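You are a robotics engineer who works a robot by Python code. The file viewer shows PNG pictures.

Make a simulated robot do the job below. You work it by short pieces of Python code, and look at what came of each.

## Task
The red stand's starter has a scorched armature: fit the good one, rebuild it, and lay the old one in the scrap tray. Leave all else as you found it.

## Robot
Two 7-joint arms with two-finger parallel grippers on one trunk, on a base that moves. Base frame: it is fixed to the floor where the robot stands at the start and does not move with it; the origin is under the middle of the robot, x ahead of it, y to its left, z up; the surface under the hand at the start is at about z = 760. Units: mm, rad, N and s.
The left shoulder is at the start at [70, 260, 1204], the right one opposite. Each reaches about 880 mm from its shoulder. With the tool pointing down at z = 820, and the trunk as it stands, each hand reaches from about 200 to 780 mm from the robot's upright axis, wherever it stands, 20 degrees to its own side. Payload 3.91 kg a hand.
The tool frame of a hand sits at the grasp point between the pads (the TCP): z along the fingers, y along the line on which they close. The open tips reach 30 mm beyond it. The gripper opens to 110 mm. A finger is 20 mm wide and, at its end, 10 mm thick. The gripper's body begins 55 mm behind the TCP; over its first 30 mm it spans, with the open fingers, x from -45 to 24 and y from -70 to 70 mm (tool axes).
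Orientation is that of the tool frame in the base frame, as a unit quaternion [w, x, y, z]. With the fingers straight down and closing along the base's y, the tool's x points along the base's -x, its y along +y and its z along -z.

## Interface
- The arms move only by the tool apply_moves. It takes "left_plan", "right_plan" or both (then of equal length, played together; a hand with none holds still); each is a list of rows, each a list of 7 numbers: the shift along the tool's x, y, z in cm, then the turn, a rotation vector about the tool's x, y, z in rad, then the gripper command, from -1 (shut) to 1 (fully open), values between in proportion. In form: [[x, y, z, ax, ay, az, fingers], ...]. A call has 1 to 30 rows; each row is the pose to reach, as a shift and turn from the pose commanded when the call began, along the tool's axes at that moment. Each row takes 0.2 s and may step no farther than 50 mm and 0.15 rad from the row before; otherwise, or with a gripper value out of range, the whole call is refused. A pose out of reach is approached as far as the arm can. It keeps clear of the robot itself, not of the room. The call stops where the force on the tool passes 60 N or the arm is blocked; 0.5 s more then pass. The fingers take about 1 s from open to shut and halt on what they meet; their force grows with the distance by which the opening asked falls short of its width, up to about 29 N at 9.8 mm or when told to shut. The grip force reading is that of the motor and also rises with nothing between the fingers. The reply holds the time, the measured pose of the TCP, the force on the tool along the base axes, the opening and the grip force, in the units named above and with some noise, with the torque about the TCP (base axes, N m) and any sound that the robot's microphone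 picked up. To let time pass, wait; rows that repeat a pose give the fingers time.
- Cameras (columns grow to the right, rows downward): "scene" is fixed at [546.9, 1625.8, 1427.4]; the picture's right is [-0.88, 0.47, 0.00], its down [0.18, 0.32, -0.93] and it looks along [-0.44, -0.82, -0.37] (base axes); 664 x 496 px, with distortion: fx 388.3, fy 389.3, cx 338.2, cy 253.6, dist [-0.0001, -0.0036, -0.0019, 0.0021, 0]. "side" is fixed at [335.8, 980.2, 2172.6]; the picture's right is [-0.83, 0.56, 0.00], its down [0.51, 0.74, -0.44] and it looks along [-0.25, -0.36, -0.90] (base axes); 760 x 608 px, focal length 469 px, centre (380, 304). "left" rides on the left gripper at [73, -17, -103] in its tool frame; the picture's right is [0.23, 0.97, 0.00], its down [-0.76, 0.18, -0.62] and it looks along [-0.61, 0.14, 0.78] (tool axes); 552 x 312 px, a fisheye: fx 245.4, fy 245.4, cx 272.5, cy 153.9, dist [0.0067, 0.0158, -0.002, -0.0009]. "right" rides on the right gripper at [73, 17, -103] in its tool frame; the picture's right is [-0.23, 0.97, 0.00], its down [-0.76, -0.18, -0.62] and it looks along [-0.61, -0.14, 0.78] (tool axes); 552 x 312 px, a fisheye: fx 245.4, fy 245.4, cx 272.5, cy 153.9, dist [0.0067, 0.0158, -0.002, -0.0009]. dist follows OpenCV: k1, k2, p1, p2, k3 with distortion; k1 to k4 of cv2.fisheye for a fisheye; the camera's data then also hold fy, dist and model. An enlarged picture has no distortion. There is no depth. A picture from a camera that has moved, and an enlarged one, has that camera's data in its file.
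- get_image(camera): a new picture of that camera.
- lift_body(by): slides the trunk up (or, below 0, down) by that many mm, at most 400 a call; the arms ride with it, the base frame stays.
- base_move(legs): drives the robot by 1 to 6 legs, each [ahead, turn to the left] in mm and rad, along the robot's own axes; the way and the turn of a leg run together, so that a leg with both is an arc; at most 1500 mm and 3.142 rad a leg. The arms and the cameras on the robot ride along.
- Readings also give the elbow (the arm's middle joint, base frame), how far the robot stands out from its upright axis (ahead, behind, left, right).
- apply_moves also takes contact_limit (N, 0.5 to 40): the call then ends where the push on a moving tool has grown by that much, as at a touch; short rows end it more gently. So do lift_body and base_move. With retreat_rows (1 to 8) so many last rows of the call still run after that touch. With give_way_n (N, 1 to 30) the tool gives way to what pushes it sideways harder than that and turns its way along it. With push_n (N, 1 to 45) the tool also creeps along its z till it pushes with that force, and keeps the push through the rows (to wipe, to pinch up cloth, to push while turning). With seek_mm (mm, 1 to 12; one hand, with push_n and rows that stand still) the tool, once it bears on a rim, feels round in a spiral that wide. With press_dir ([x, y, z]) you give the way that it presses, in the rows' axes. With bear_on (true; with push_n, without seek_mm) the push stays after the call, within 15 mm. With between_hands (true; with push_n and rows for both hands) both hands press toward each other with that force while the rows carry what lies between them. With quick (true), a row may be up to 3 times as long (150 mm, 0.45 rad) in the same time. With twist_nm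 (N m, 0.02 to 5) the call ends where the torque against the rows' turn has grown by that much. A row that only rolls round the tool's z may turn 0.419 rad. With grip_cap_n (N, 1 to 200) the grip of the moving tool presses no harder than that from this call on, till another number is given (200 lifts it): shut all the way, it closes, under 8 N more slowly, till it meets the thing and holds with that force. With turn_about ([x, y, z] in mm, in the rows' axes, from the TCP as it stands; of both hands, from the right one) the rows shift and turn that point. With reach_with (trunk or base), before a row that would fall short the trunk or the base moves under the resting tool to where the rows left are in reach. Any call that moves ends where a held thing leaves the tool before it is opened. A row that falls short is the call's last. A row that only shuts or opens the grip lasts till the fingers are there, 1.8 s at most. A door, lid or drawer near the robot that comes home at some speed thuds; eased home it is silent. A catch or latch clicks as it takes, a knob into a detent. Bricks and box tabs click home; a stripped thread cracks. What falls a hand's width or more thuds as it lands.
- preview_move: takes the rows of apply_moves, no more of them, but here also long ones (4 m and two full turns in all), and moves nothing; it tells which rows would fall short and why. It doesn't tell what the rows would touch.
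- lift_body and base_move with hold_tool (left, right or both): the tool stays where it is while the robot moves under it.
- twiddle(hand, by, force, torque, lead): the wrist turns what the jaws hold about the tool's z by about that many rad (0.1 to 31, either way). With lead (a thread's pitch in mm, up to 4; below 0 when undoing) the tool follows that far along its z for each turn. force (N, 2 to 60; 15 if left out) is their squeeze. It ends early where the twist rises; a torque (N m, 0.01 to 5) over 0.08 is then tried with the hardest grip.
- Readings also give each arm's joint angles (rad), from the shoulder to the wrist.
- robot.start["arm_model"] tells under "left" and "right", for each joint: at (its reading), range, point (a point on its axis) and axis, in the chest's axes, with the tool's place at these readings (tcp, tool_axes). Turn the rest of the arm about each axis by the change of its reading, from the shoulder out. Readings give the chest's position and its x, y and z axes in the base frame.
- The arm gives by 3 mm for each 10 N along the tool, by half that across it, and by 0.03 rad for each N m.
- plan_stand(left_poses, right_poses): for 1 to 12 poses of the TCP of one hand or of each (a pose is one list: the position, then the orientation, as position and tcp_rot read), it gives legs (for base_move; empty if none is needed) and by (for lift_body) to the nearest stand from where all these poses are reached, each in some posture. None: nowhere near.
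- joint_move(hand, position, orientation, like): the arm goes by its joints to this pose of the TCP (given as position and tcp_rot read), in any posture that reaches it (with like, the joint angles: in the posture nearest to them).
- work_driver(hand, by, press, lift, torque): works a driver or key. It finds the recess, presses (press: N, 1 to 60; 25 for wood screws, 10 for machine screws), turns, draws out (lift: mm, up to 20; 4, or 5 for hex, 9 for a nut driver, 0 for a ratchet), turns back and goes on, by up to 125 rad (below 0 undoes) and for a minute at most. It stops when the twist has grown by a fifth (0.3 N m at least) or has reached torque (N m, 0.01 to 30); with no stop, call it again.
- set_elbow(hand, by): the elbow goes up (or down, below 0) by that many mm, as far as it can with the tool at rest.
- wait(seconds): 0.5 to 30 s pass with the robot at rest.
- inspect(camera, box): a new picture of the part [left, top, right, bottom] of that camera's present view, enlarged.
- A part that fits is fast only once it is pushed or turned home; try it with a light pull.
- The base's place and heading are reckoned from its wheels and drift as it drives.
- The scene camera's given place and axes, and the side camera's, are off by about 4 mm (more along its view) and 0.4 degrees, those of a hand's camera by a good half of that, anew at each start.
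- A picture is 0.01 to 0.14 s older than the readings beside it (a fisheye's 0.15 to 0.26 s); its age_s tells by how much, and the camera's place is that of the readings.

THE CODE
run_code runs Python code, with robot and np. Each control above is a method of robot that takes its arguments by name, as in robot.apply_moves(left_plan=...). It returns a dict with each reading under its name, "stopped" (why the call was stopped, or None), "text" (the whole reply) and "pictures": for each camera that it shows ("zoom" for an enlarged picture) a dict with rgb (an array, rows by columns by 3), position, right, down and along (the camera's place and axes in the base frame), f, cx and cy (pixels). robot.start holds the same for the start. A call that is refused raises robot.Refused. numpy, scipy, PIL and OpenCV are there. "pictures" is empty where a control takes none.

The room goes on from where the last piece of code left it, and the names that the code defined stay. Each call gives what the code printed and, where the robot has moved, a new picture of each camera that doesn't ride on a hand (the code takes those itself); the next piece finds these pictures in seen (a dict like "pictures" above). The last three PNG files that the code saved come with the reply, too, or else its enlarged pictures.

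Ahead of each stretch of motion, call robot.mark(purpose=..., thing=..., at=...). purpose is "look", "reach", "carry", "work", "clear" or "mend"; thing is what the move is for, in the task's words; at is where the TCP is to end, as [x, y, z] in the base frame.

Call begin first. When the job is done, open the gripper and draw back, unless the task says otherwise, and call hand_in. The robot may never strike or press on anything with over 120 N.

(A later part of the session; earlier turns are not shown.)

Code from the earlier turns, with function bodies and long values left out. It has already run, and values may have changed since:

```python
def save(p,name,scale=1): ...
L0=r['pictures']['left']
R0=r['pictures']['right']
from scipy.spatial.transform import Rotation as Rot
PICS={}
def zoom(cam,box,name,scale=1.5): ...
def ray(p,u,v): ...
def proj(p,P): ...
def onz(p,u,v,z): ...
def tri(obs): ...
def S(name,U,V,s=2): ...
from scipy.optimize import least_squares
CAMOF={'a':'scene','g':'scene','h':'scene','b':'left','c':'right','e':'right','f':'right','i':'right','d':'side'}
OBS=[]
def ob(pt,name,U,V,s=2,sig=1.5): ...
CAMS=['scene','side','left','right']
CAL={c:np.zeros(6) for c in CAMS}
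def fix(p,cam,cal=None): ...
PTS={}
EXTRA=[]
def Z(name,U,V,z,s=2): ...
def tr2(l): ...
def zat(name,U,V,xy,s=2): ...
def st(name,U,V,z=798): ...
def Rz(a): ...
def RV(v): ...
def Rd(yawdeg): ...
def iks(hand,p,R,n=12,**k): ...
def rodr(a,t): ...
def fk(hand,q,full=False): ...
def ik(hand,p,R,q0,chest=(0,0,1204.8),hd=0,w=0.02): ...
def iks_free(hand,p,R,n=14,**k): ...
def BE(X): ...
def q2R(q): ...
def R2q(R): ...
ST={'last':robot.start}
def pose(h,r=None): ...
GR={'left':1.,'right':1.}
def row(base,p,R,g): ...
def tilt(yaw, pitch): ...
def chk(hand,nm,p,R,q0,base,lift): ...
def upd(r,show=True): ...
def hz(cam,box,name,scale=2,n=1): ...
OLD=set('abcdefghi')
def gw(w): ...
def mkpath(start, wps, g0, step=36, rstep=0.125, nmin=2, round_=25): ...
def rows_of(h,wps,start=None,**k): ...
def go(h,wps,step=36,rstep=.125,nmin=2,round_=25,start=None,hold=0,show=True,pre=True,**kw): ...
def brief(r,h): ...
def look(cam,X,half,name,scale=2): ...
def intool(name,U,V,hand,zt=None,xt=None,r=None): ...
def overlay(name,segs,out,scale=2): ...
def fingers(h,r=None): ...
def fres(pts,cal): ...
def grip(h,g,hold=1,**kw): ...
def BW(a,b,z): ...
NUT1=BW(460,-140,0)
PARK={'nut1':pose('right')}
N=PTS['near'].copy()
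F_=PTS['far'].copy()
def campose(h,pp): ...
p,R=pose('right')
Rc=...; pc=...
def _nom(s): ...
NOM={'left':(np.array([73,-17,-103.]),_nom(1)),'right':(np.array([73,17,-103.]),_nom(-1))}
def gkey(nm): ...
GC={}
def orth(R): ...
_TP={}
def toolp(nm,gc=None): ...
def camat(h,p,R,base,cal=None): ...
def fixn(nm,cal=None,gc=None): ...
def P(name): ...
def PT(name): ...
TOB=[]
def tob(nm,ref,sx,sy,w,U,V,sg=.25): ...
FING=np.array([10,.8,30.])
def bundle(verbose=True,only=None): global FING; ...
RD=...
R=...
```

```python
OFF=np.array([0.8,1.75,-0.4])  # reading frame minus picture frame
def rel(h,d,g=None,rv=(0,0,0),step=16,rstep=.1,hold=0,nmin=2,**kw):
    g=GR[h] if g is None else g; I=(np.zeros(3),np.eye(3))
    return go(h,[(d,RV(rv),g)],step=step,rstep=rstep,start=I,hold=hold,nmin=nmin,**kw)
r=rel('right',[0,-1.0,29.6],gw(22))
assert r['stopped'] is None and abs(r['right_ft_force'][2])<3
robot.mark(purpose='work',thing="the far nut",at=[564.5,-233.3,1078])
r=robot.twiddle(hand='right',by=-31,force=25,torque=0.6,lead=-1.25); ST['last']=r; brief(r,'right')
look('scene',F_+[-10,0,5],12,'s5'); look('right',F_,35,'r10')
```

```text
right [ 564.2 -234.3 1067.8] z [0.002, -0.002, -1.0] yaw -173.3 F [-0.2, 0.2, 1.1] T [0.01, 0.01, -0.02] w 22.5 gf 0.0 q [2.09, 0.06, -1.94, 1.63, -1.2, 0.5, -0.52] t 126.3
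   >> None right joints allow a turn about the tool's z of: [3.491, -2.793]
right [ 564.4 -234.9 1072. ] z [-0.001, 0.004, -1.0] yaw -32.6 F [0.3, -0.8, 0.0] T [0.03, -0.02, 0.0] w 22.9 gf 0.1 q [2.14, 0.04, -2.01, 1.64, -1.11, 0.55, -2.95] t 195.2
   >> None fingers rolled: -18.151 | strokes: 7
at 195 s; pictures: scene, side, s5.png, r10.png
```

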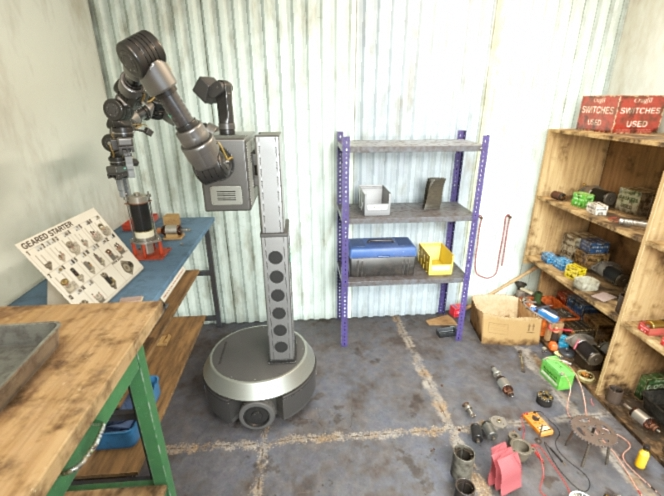

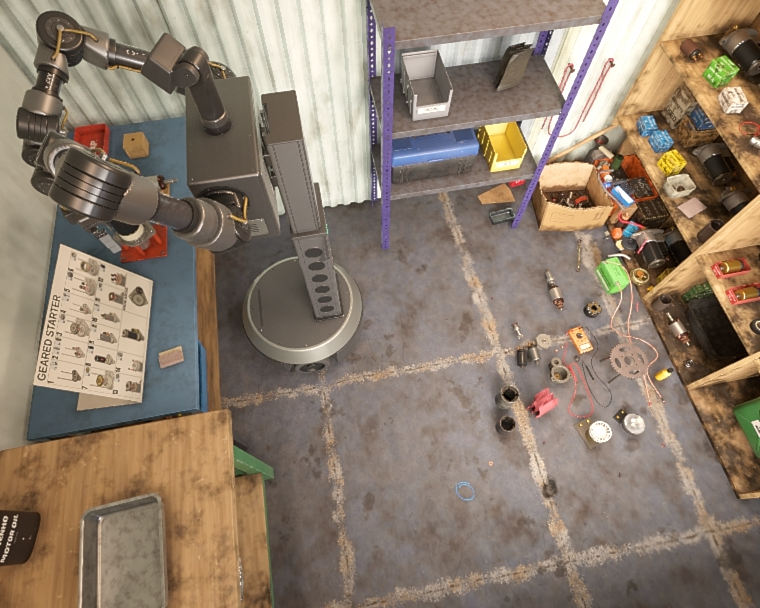

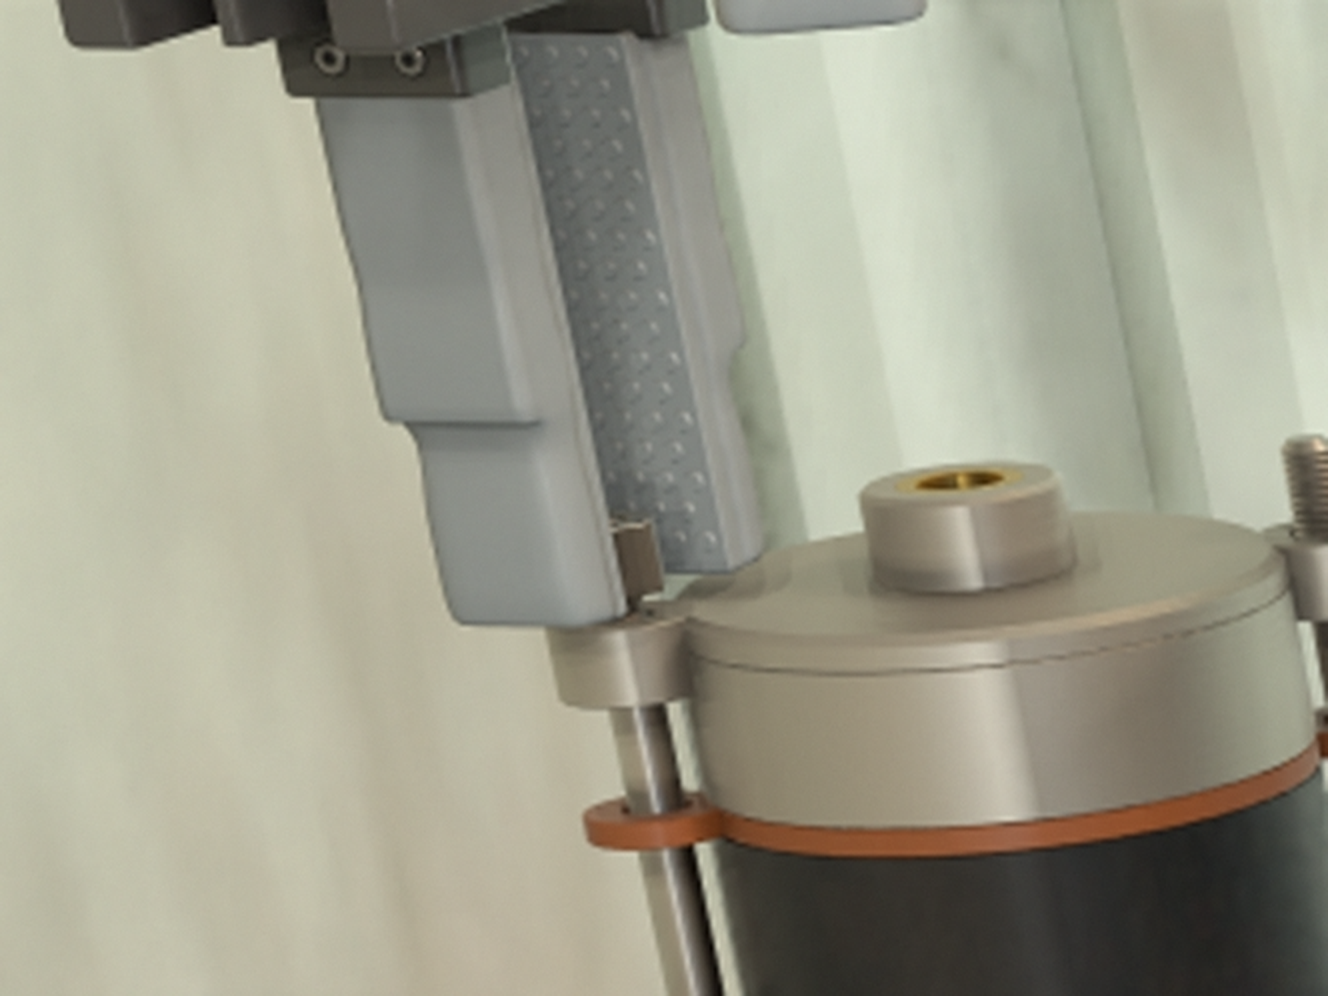

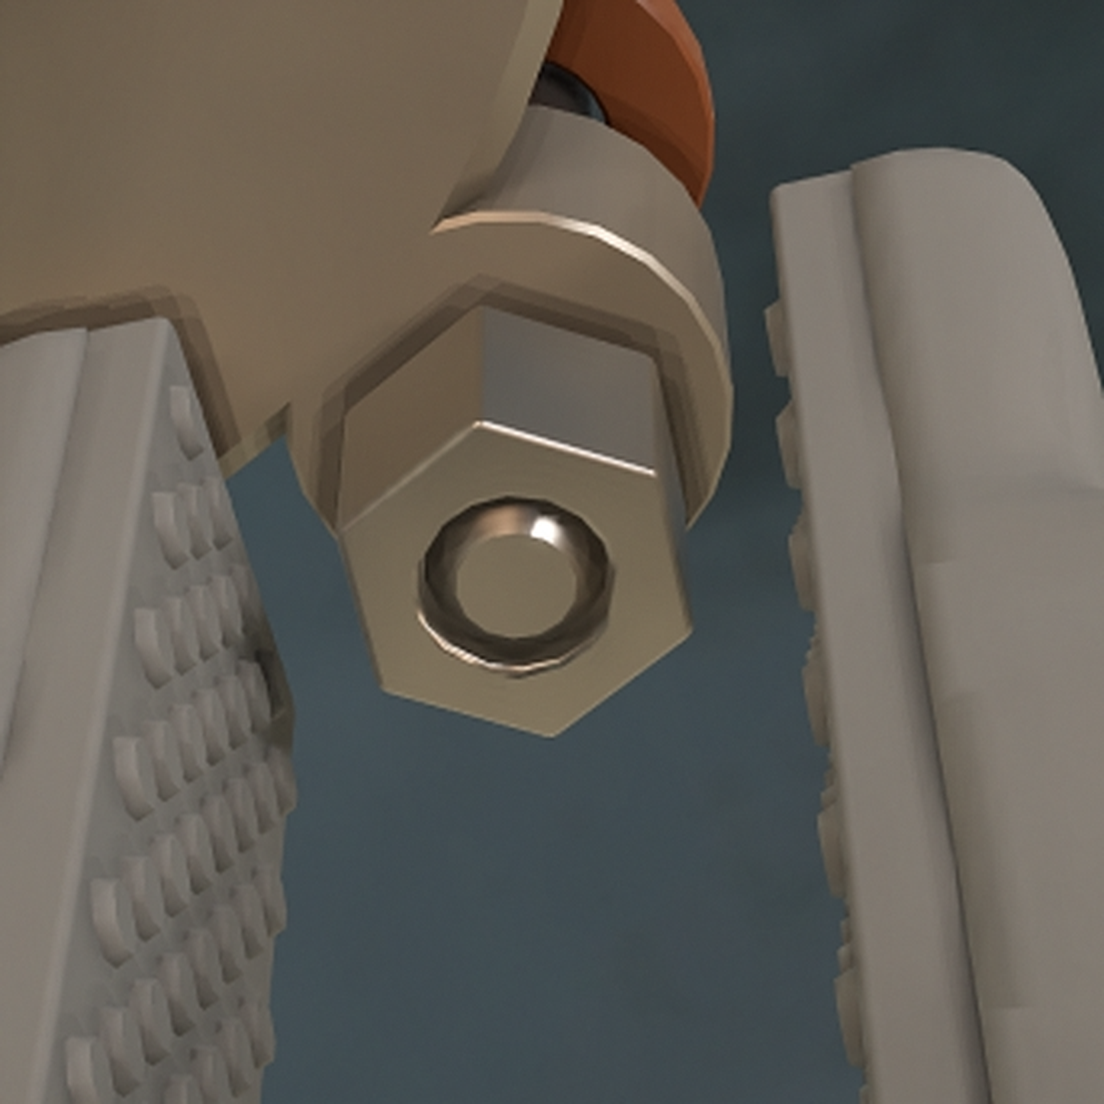

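```python
ob('far','r10',515,587); tob('r10','r10',1,-1,22.9,166,318); tob('r10','r10',1,1,22.9,772,188)
r=robot.twiddle(hand='right',by=-31,force=20,torque=0.6,lead=-1.25); ST['last']=r; brief(r,'right')
look('scene',F_+[-10,0,5],12,'s5'); look('right',F_+[0,0,5],35,'r11')
```

```text
right [ 564.3 -234.  1079.3] z [-0.007, 0.005, -1.0] yaw -42.8 F [-0.2, -0.4, -0.6] T [0.02, 0.03, 0.01] w 14.2 gf 16.1 q [2.15, 0.04, -2.0, 1.64, -1.13, 0.56, -2.78] t 234.6
   >> it has come off its thread and is still held fingers rolled: -9.25 | strokes: 4 | stopped: it has come off its thread and is still held
at 235 s; pictures: scene, side, s5.png, r11.png
```

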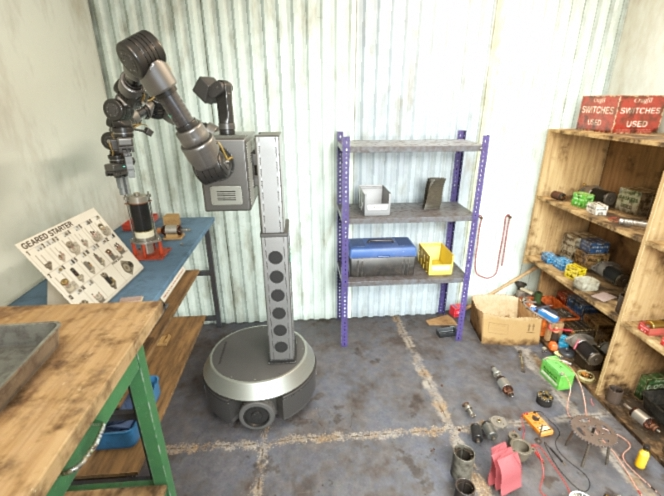

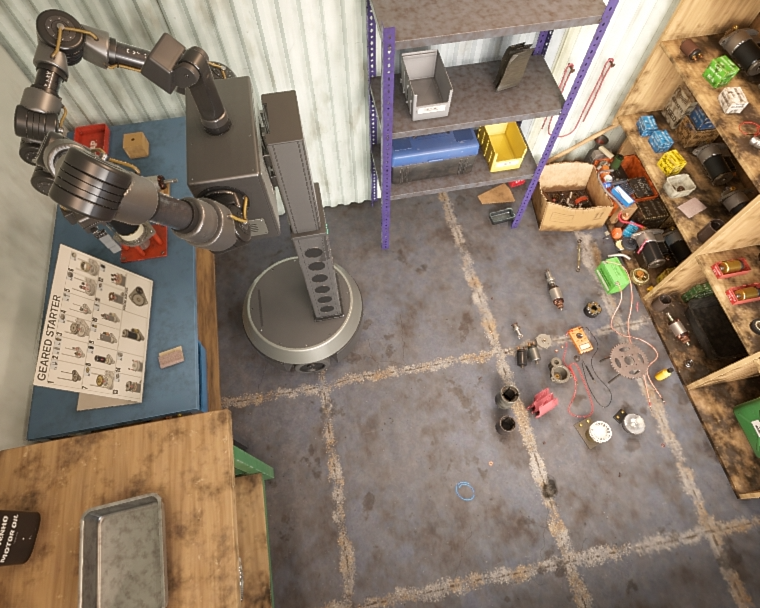

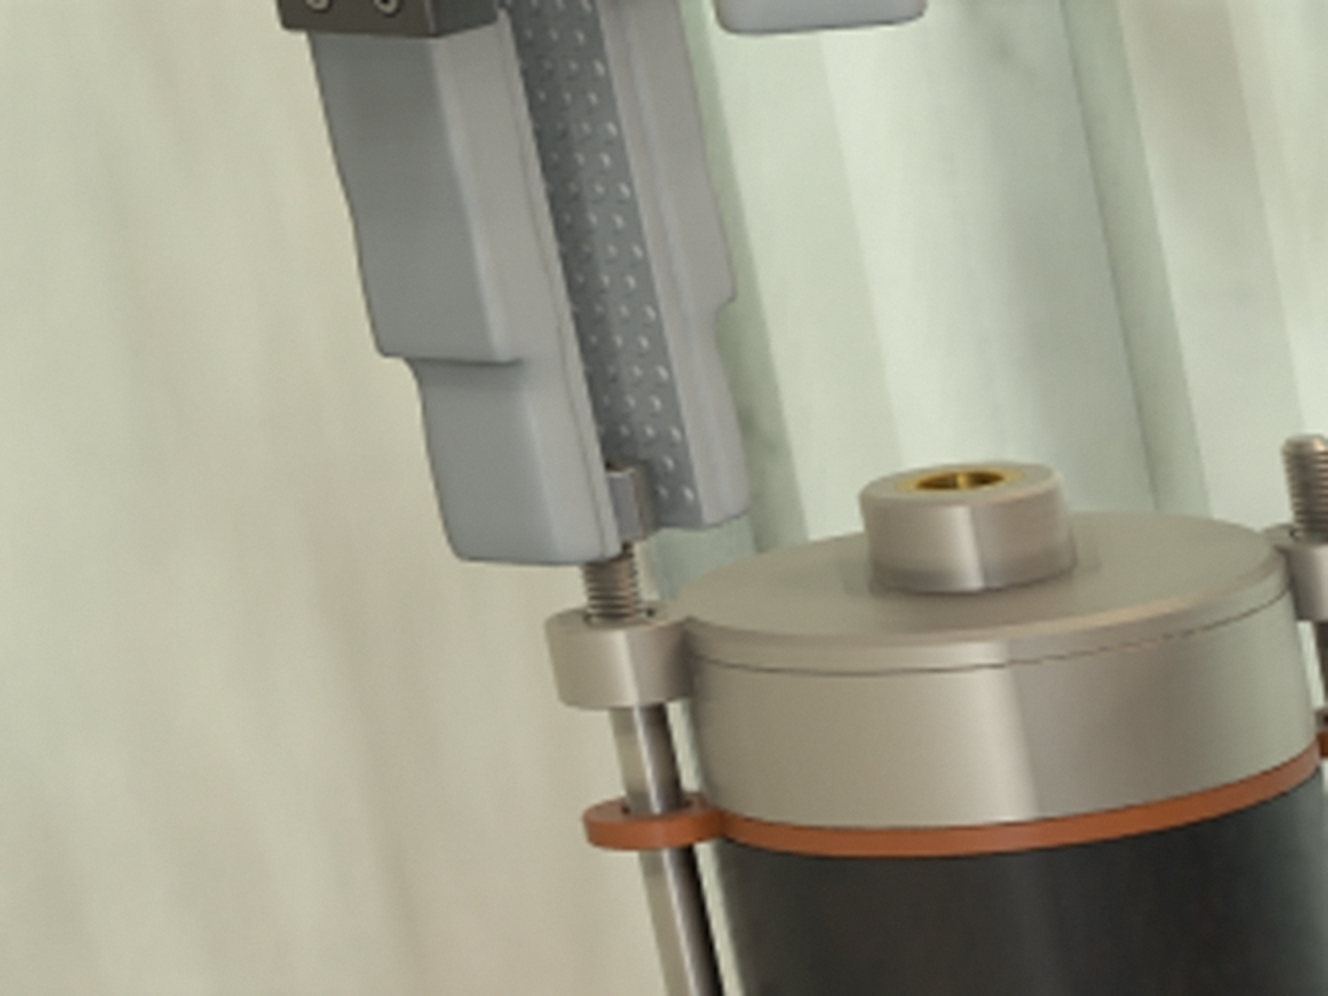

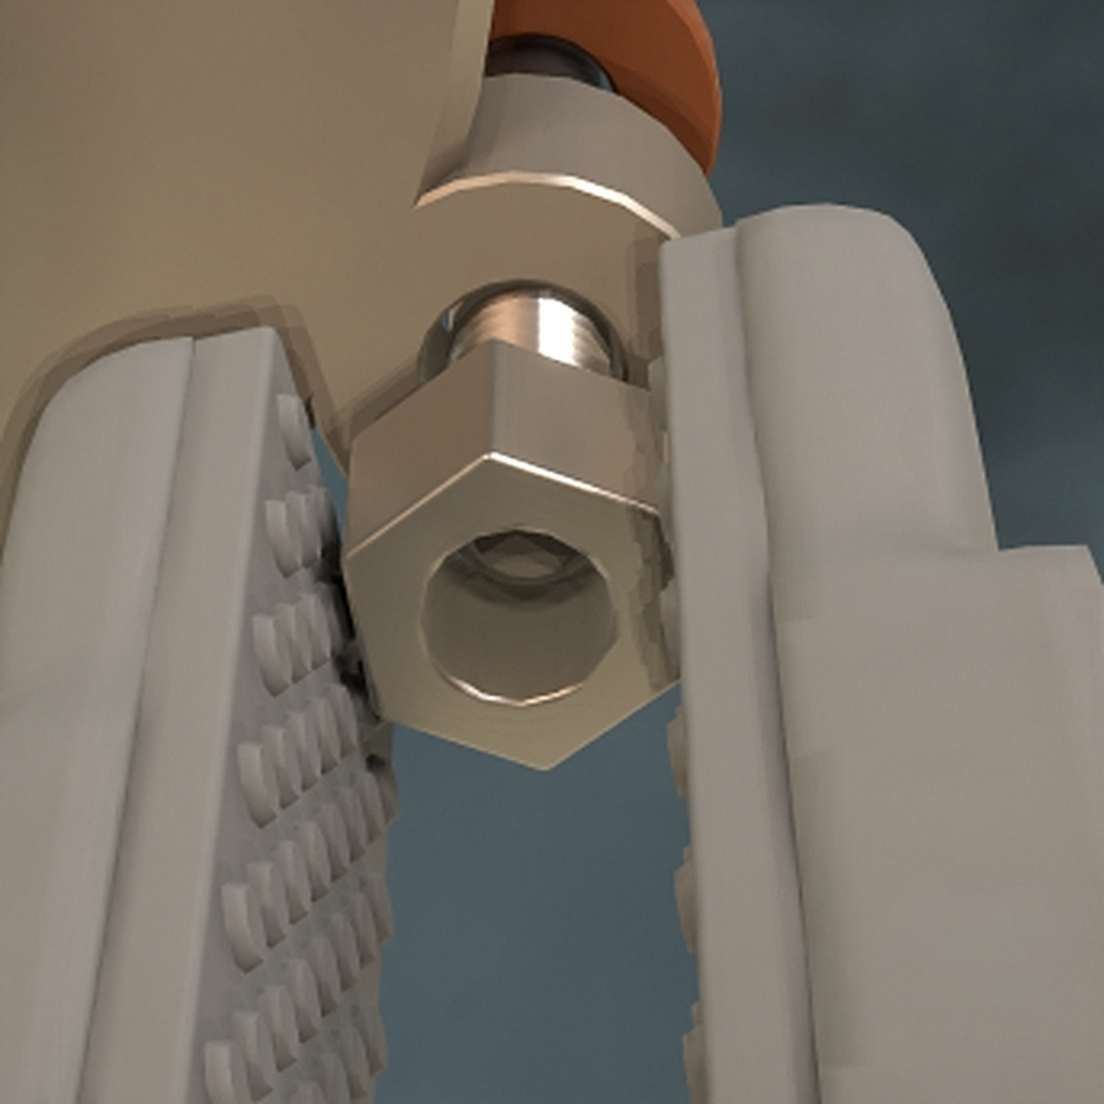

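```python
EST={h:pose(h) for h in('left','right')}
def blendR(Ra,Rb,k): return RV(Rot.from_matrix(Rb@Ra.T).as_rotvec()*k)@Ra
def resync(h,r=None,ktilt=.5):
    p,R=pose(h,r); z0=EST[h][1][:,2]; z=R[:,2]; ax_=np.cross(z,z0)
    if np.linalg.norm(ax_)<.03: R=RV(ax_*(1-ktilt))@R
    EST[h]=(p,R)
def go(h,wps,step=36,rstep=.125,nmin=2,round_=25,hold=0,show=True,pre=True,kp=.5,kr=.35,**kw):
    st_=EST[h]; path=mkpath(st_,wps,GR[h],step=step,rstep=rstep,nmin=nmin,round_=round_); rows=[row(st_,*w) for w in path]; rows+=[rows[-1]]*hold
    assert len(rows)<=30,len(rows)
    if pre:
        pv=robot.preview_move(**{h+'_plan':rows})['text']
        if 'every row is in reach' not in pv: print('PREVIEW',pv); raise RuntimeError('not in reach')
    r=robot.apply_moves(**{h+'_plan':rows},**kw); GR[h]=rows[-1][6]; ST['last']=r
    p,R=pose(h,r); pe,Re=path[-1][:2]
    if r['stopped'] is None and not any(k in kw for k in('push_n','give_way_n')) and np.linalg.norm(p-pe)<8: EST[h]=(pe+kp*(p-pe),blendR(Re,R,kr))
    else: EST[h]=(p,blendR(Re,R,kr) if Rot.from_matrix(Re.T@R).magnitude()<.02 else R)
    if show: brief(r,h)
    return r
def rel(h,d,g=None,rv=(0,0,0),step=16,rstep=.1,**kw):
    p,R=EST[h]; return go(h,[(p+R@np.array(d,float),R@RV(rv),GR[h] if g is None else g)],step=step,rstep=rstep,**kw)
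def brief(r,h):
    p,R=pose(h,r); yaw=np.degrees(np.arctan2(-R[1,0],-R[0,0]))
    known=('left_','right_','trunk travel','stands out','chest','time','robot x','right joints allow','left joints allow','stopped')
    print(h,p,'z',np.round(R[:,2],3).tolist(),'yaw %.1f'%yaw,'F',r[h+'_ft_force'],'T',r[h+'_ft_torque'],'w',r[h+'_grip_width'],'gf',r[h+'_gripper_force'],'q',np.round(r[h+'_joint angles'],2).tolist(),'t',r['time'])
    ex_=' | '.join(l for l in r['text'].split('\n') if not l.startswith(known))
    if ex_ or r['stopped']: print('   >>',r['stopped'],'|',ex_)
EST['right']=(pose('right')[0],Rd(-42.8)); resync('right')
GR['right']=-1.
p,R=EST['right']; NUT2=BW(460,-185,0)
robot.mark(purpose='carry',thing='the far nut',at=list(NUT2+[0,0,790]))
r=go('right',[(p+[0,0,32],R,-1),(BW(520,-130,1095),Rd(-70),-1),(NUT2+[0,0,980],Rd(-100),-1),(NUT2+[0,0,880],Rd(-113.6),-1),(NUT2+[0,0,796],Rd(-113.6),-1)],round_=14,step=36)
if r['stopped'] is None:
    r=go('right',[(NUT2+[0,0,785],Rd(-113.6),-1)],step=2.5,contact_limit=3)
look('right',NUT2+[0,0,770],45,'r12'); look('right',NUT1+[0,0,765],30,'r13')
```

```text
right [ 347.6 -353.4  795.9] z [-0.003, 0.001, -1.0] yaw -113.7 F [0.8, -0.5, 0.3] T [0.01, 0.02, -0.01] w 14.1 gf 28.9 q [1.53, 0.53, -2.2, 2.22, -1.04, -0.4, -1.55] t 238.3
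right [ 346.8 -355.3  790.7] z [-0.003, 0.001, -1.0] yaw -113.7 F [-1.2, 0.4, 0.2] T [0.02, -0.02, 0.01] w 14.1 gf 29.2 q [1.52, 0.54, -2.2, 2.21, -1.04, -0.41, -1.56] t 239.8
   >> stopped in row 5 (right hand): the force on the tool changed by as much as was asked; the commanded pose now lies on the row's line, as far along as the tool got |
at 240 s; pictures: scene, side, r12.png, r13.png
```

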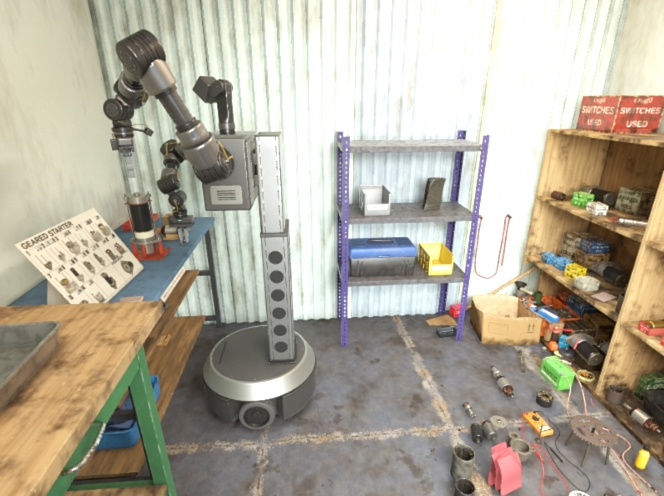

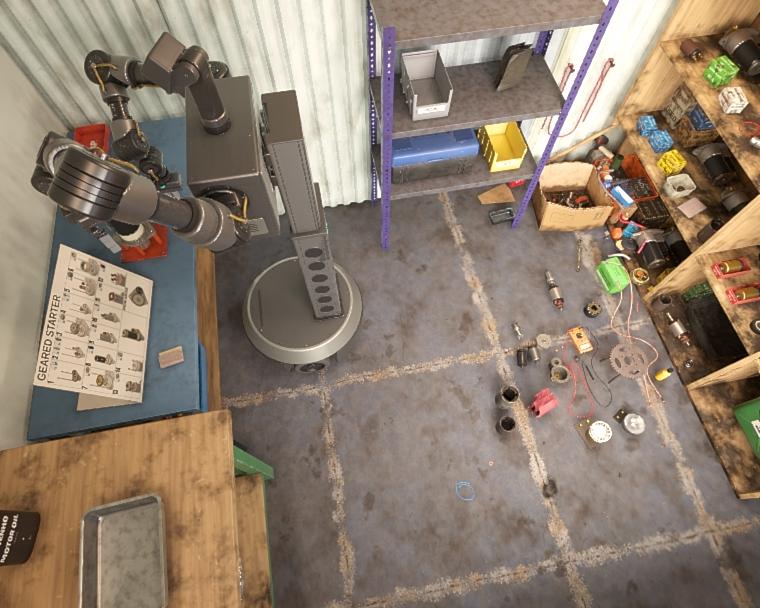

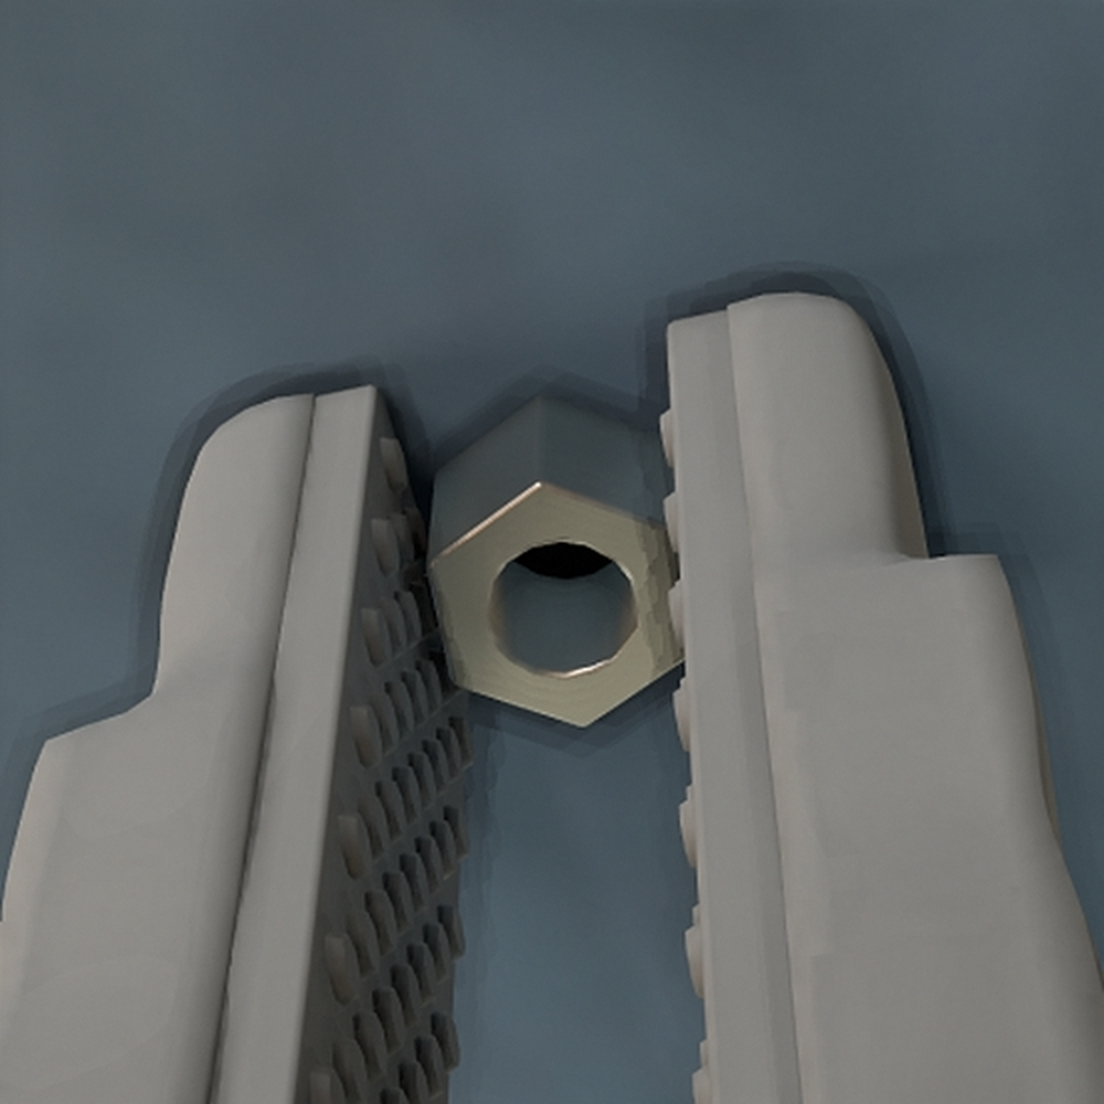

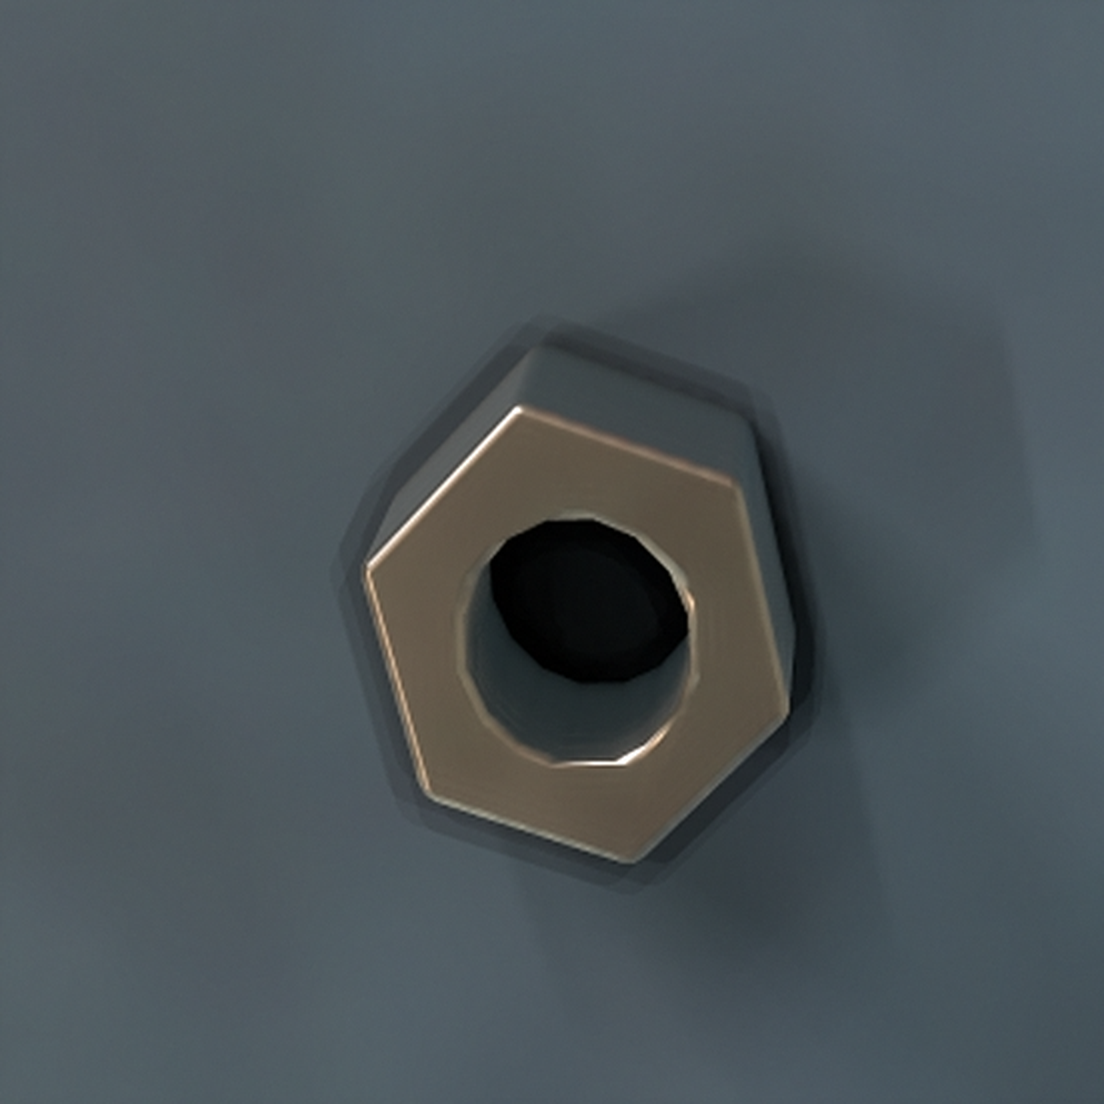

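```python
PARK['nut2']=pose('right')
robot.mark(purpose='clear',thing='the far nut',at=list(NUT2+[0,0,830]))
r=grip('right',gw(26))
C=PTS['boss']+OFF; YS=np.degrees(np.arctan2(*(PTS['far']-PTS['near'])[[1,0]])); print(C,YS)
p,R=EST['right']
robot.mark(purpose='reach',thing='the end cap',at=[C[0],C[1],1069.5])
r=go('right',[(p+[0,0,110],R,gw(26)),(p+[25,20,270],Rd(-140),gw(36)),(np.array([470,-275,1120]),Rd(-165),gw(42)),([C[0],C[1],1118],Rd(YS-180),gw(42)),([C[0],C[1],1096],Rd(YS-180),gw(42))],round_=30)
look('right',PTS['boss']+[10,0,-5],85,'r14')
```

```text
right [ 347.7 -353.2  790.7] z [0.0, 0.0, -1.0] yaw -113.7 F [-0.3, -0.5, 0.3] T [-0.01, -0.02, 0.03] w 25.9 gf 0.2 q [1.52, 0.53, -2.2, 2.21, -1.04, -0.41, -1.56] t 240.3
[ 519.79 -238.58 1051.03] 6.763091931700329
right [ 518.7 -238.5 1096.1] z [0.002, 0.008, -1.0] yaw -173.1 F [0.3, -1.2, -1.2] T [-0.02, -0.01, 0.01] w 41.9 gf 0.0 q [2.18, 0.14, -1.91, 1.83, -1.17, 0.52, -0.4] t 243.8
at 244 s; pictures: scene, side, r14.png
```

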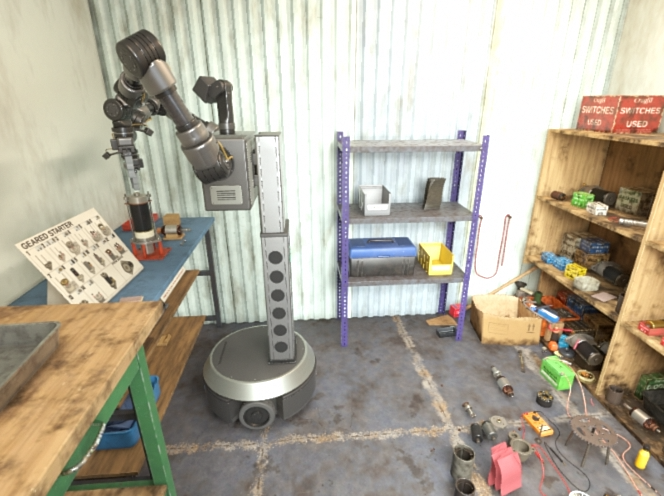

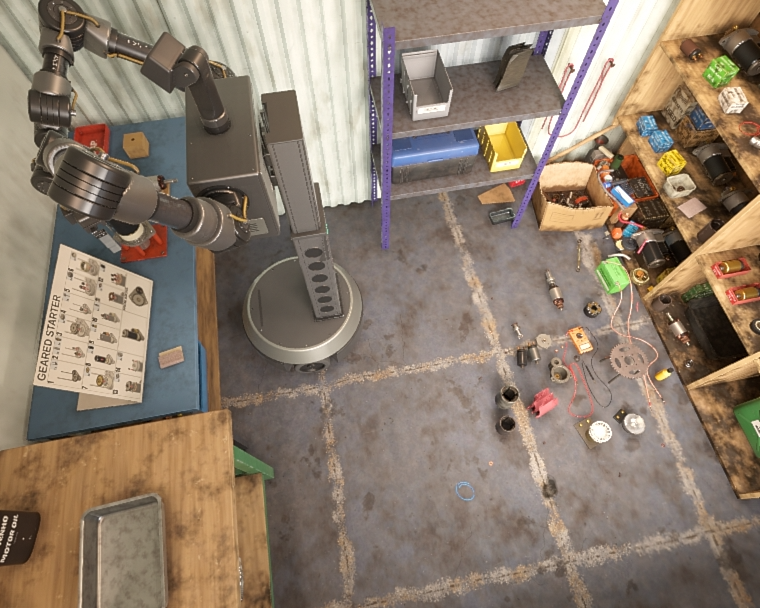

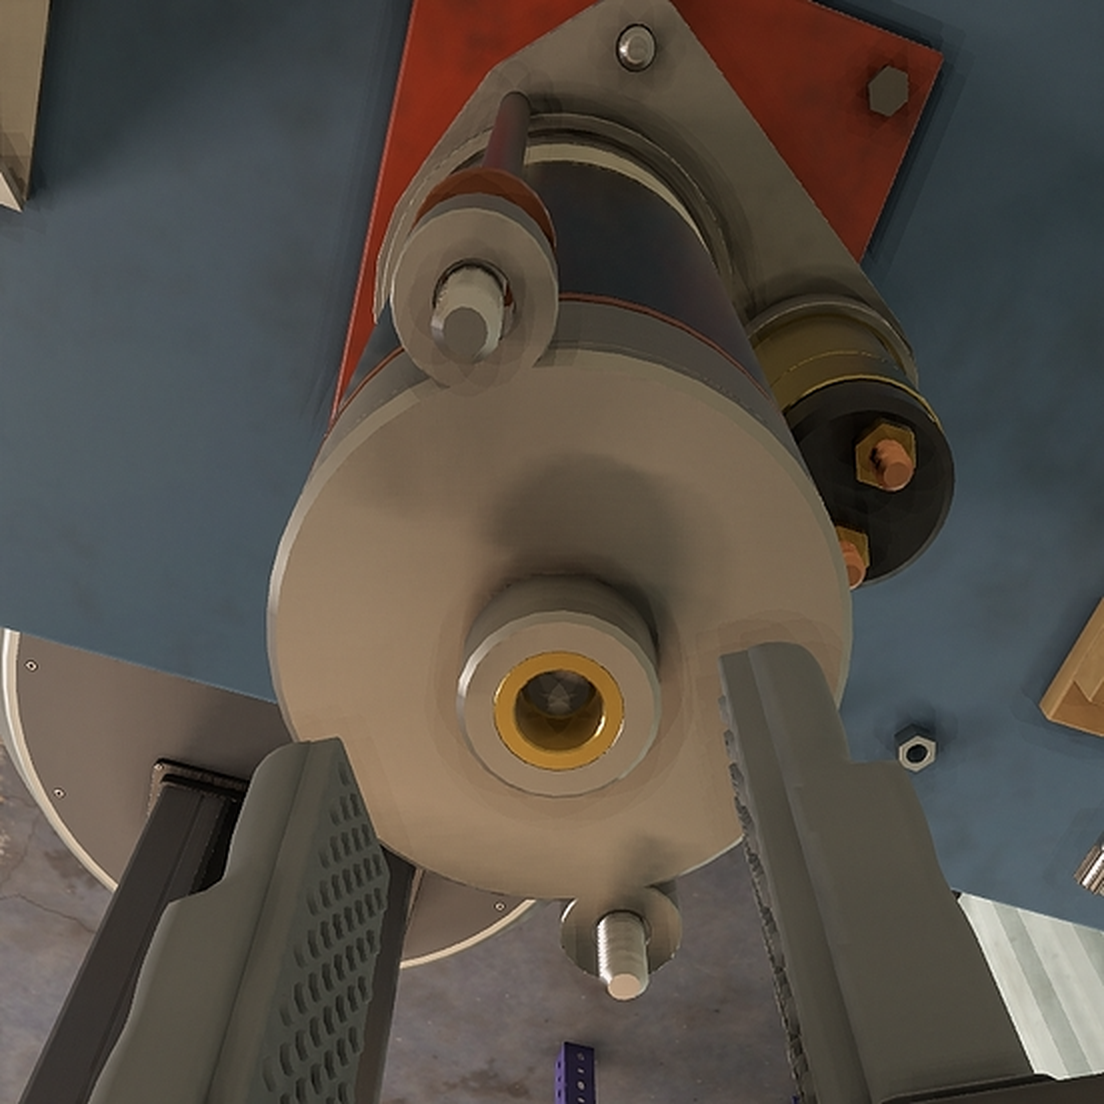

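```python
def locate(nm,l,add=True):
    h=CAMOF[nm]; g=gkey(nm); X=np.array([PTS[k] for k,_,_ in l]); uv=(np.array([[u,v] for _,u,v in l])+.5)/2-.5
    def res(x):
        p_=fixn(nm,None,{g:x}); dist=np.linalg.norm(X-p_['position'],axis=1); s=np.hypot(.7,p_['f']*(.1+dist*.0004)/dist)
        return np.concatenate([((proj(p_,X)-uv)/s[:,None]).ravel(),x/[.7,.7,.7,.0025,.0025,.0025]])
    s=least_squares(res,np.zeros(6),x_scale='jac'); GC[g]=s.x
    if add:
        for k,u,v in l: ob(k,nm,u,v)
    t,R=toolp(nm); print(nm,'corr',s.x[:3],s.x[3:]*1e3,'res',np.abs(s.fun[:-6]).max().round(1),'tool',t,np.round(R[:,2],4).tolist()); return t,R
def adopt(h,nm):
    t,R=toolp(nm); print('est-pic',EST[h][0]-t,Rot.from_matrix(EST[h][1]@R.T).as_rotvec()*1e3); EST[h]=(t+OFF,blendR(EST[h][1],R,.7))
t,R=locate('r14',[('far',465,330),('boss',559,710),('near',624,985),('pinF',636,51),('bBR',888,91),('tF',895,474)])
for a_ in [('nut2','r14',917,753),('nut2','r12',563,608),('nut1','r8',539,592),('nut1','r13',574,641)]: ob(*a_)
adopt('right','r14')
r=go('right',[([C[0],C[1],1069.2],Rd(YS-180),gw(36))],step=14)
assert r['stopped'] is None and abs(r['right_ft_force'][2])<3
r=grip('right',-1)
look('right',PTS['boss']+[12,0,-5],100,'r15')
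```

```text
r14 corr [-0.6   0.14  0.59] [-1.54 -2.   -0.59] res 1.2 tool [ 518.75 -238.83 1096.07] [0.0018, 0.0053, -1.0]
est-pic [ 0.5   0.29 -0.02] [-2.41  1.24 -2.17]
right [ 518.9 -239.9 1069.3] z [-0.006, -0.002, -1.0] yaw -173.0 F [-0.6, 0.9, 0.3] T [0.01, 0.0, 0.05] w 36.0 gf 0.1 q [2.13, 0.13, -1.92, 1.84, -1.16, 0.47, -0.39] t 244.8
right [ 518.9 -240.  1069.2] z [-0.006, -0.002, -1.0] yaw -173.0 F [0.5, 0.4, -0.2] T [0.02, 0.04, -0.01] w 25.3 gf 28.9 q [2.13, 0.13, -1.92, 1.84, -1.16, 0.47, -0.39] t 245.3
at 245 s; pictures: scene, side, r15.png
```

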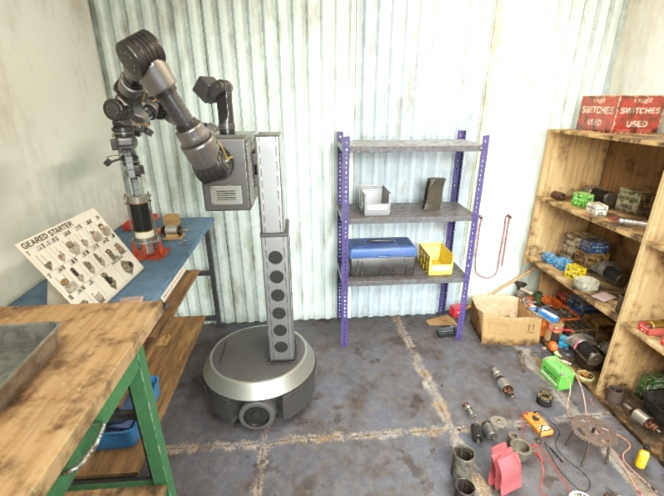

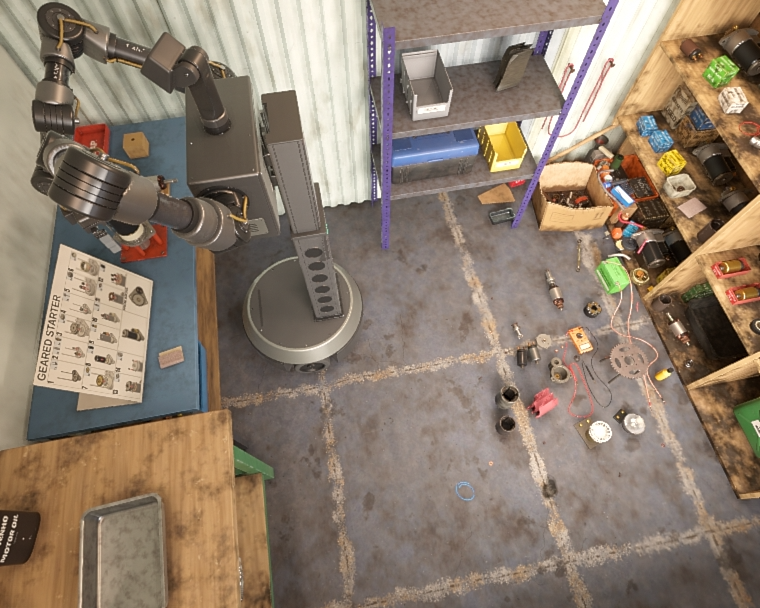

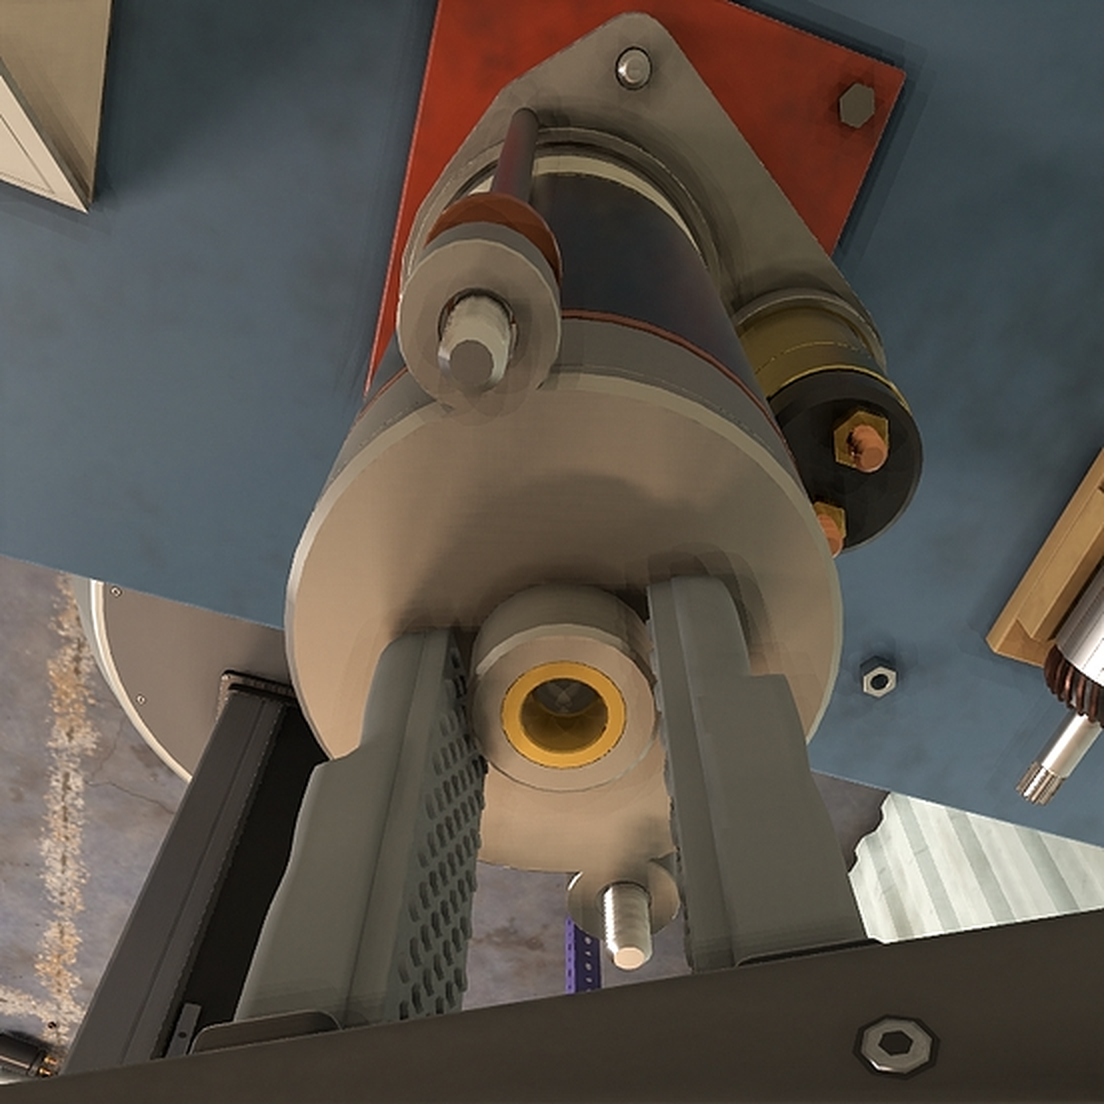

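```python
t,R=locate('r15',[('far',470,365),('boss',563,714),('near',629,958),('pinF',633,71),('bBR',856,105),('tF',871,458)])
ob('nut2','r15',879,682)
TEACH={'cap':(t.copy(),R.copy())}
CAPP=BW(700,-300,0)
robot.mark(purpose='carry',thing='the end cap',at=list(CAPP+[0,0,820]))
p,R=EST['right']
r=go('right',[(p+[0,0,52],R,-1)],step=7,contact_limit=22)
look('scene',C+[0,0,0],18,'s5'); look('left',C+[0,0,-15],45,'l4')
```

```text
r15 corr [-0.5  -0.14 -0.16] [-0.09 -0.6  -0.86] res 1.1 tool [ 518.87 -240.16 1068.42] [-0.0034, -0.002, -1.0]
right [ 519.7 -239.6 1122. ] z [-0.006, -0.002, -1.0] yaw -173.1 F [-0.6, -0.7, -0.9] T [-0.01, 0.02, -0.02] w 25.2 gf 29.2 q [2.23, 0.14, -1.9, 1.8, -1.19, 0.59, -0.43] t 247.9
at 248 s; pictures: scene, side, s5.png, l4.png
```

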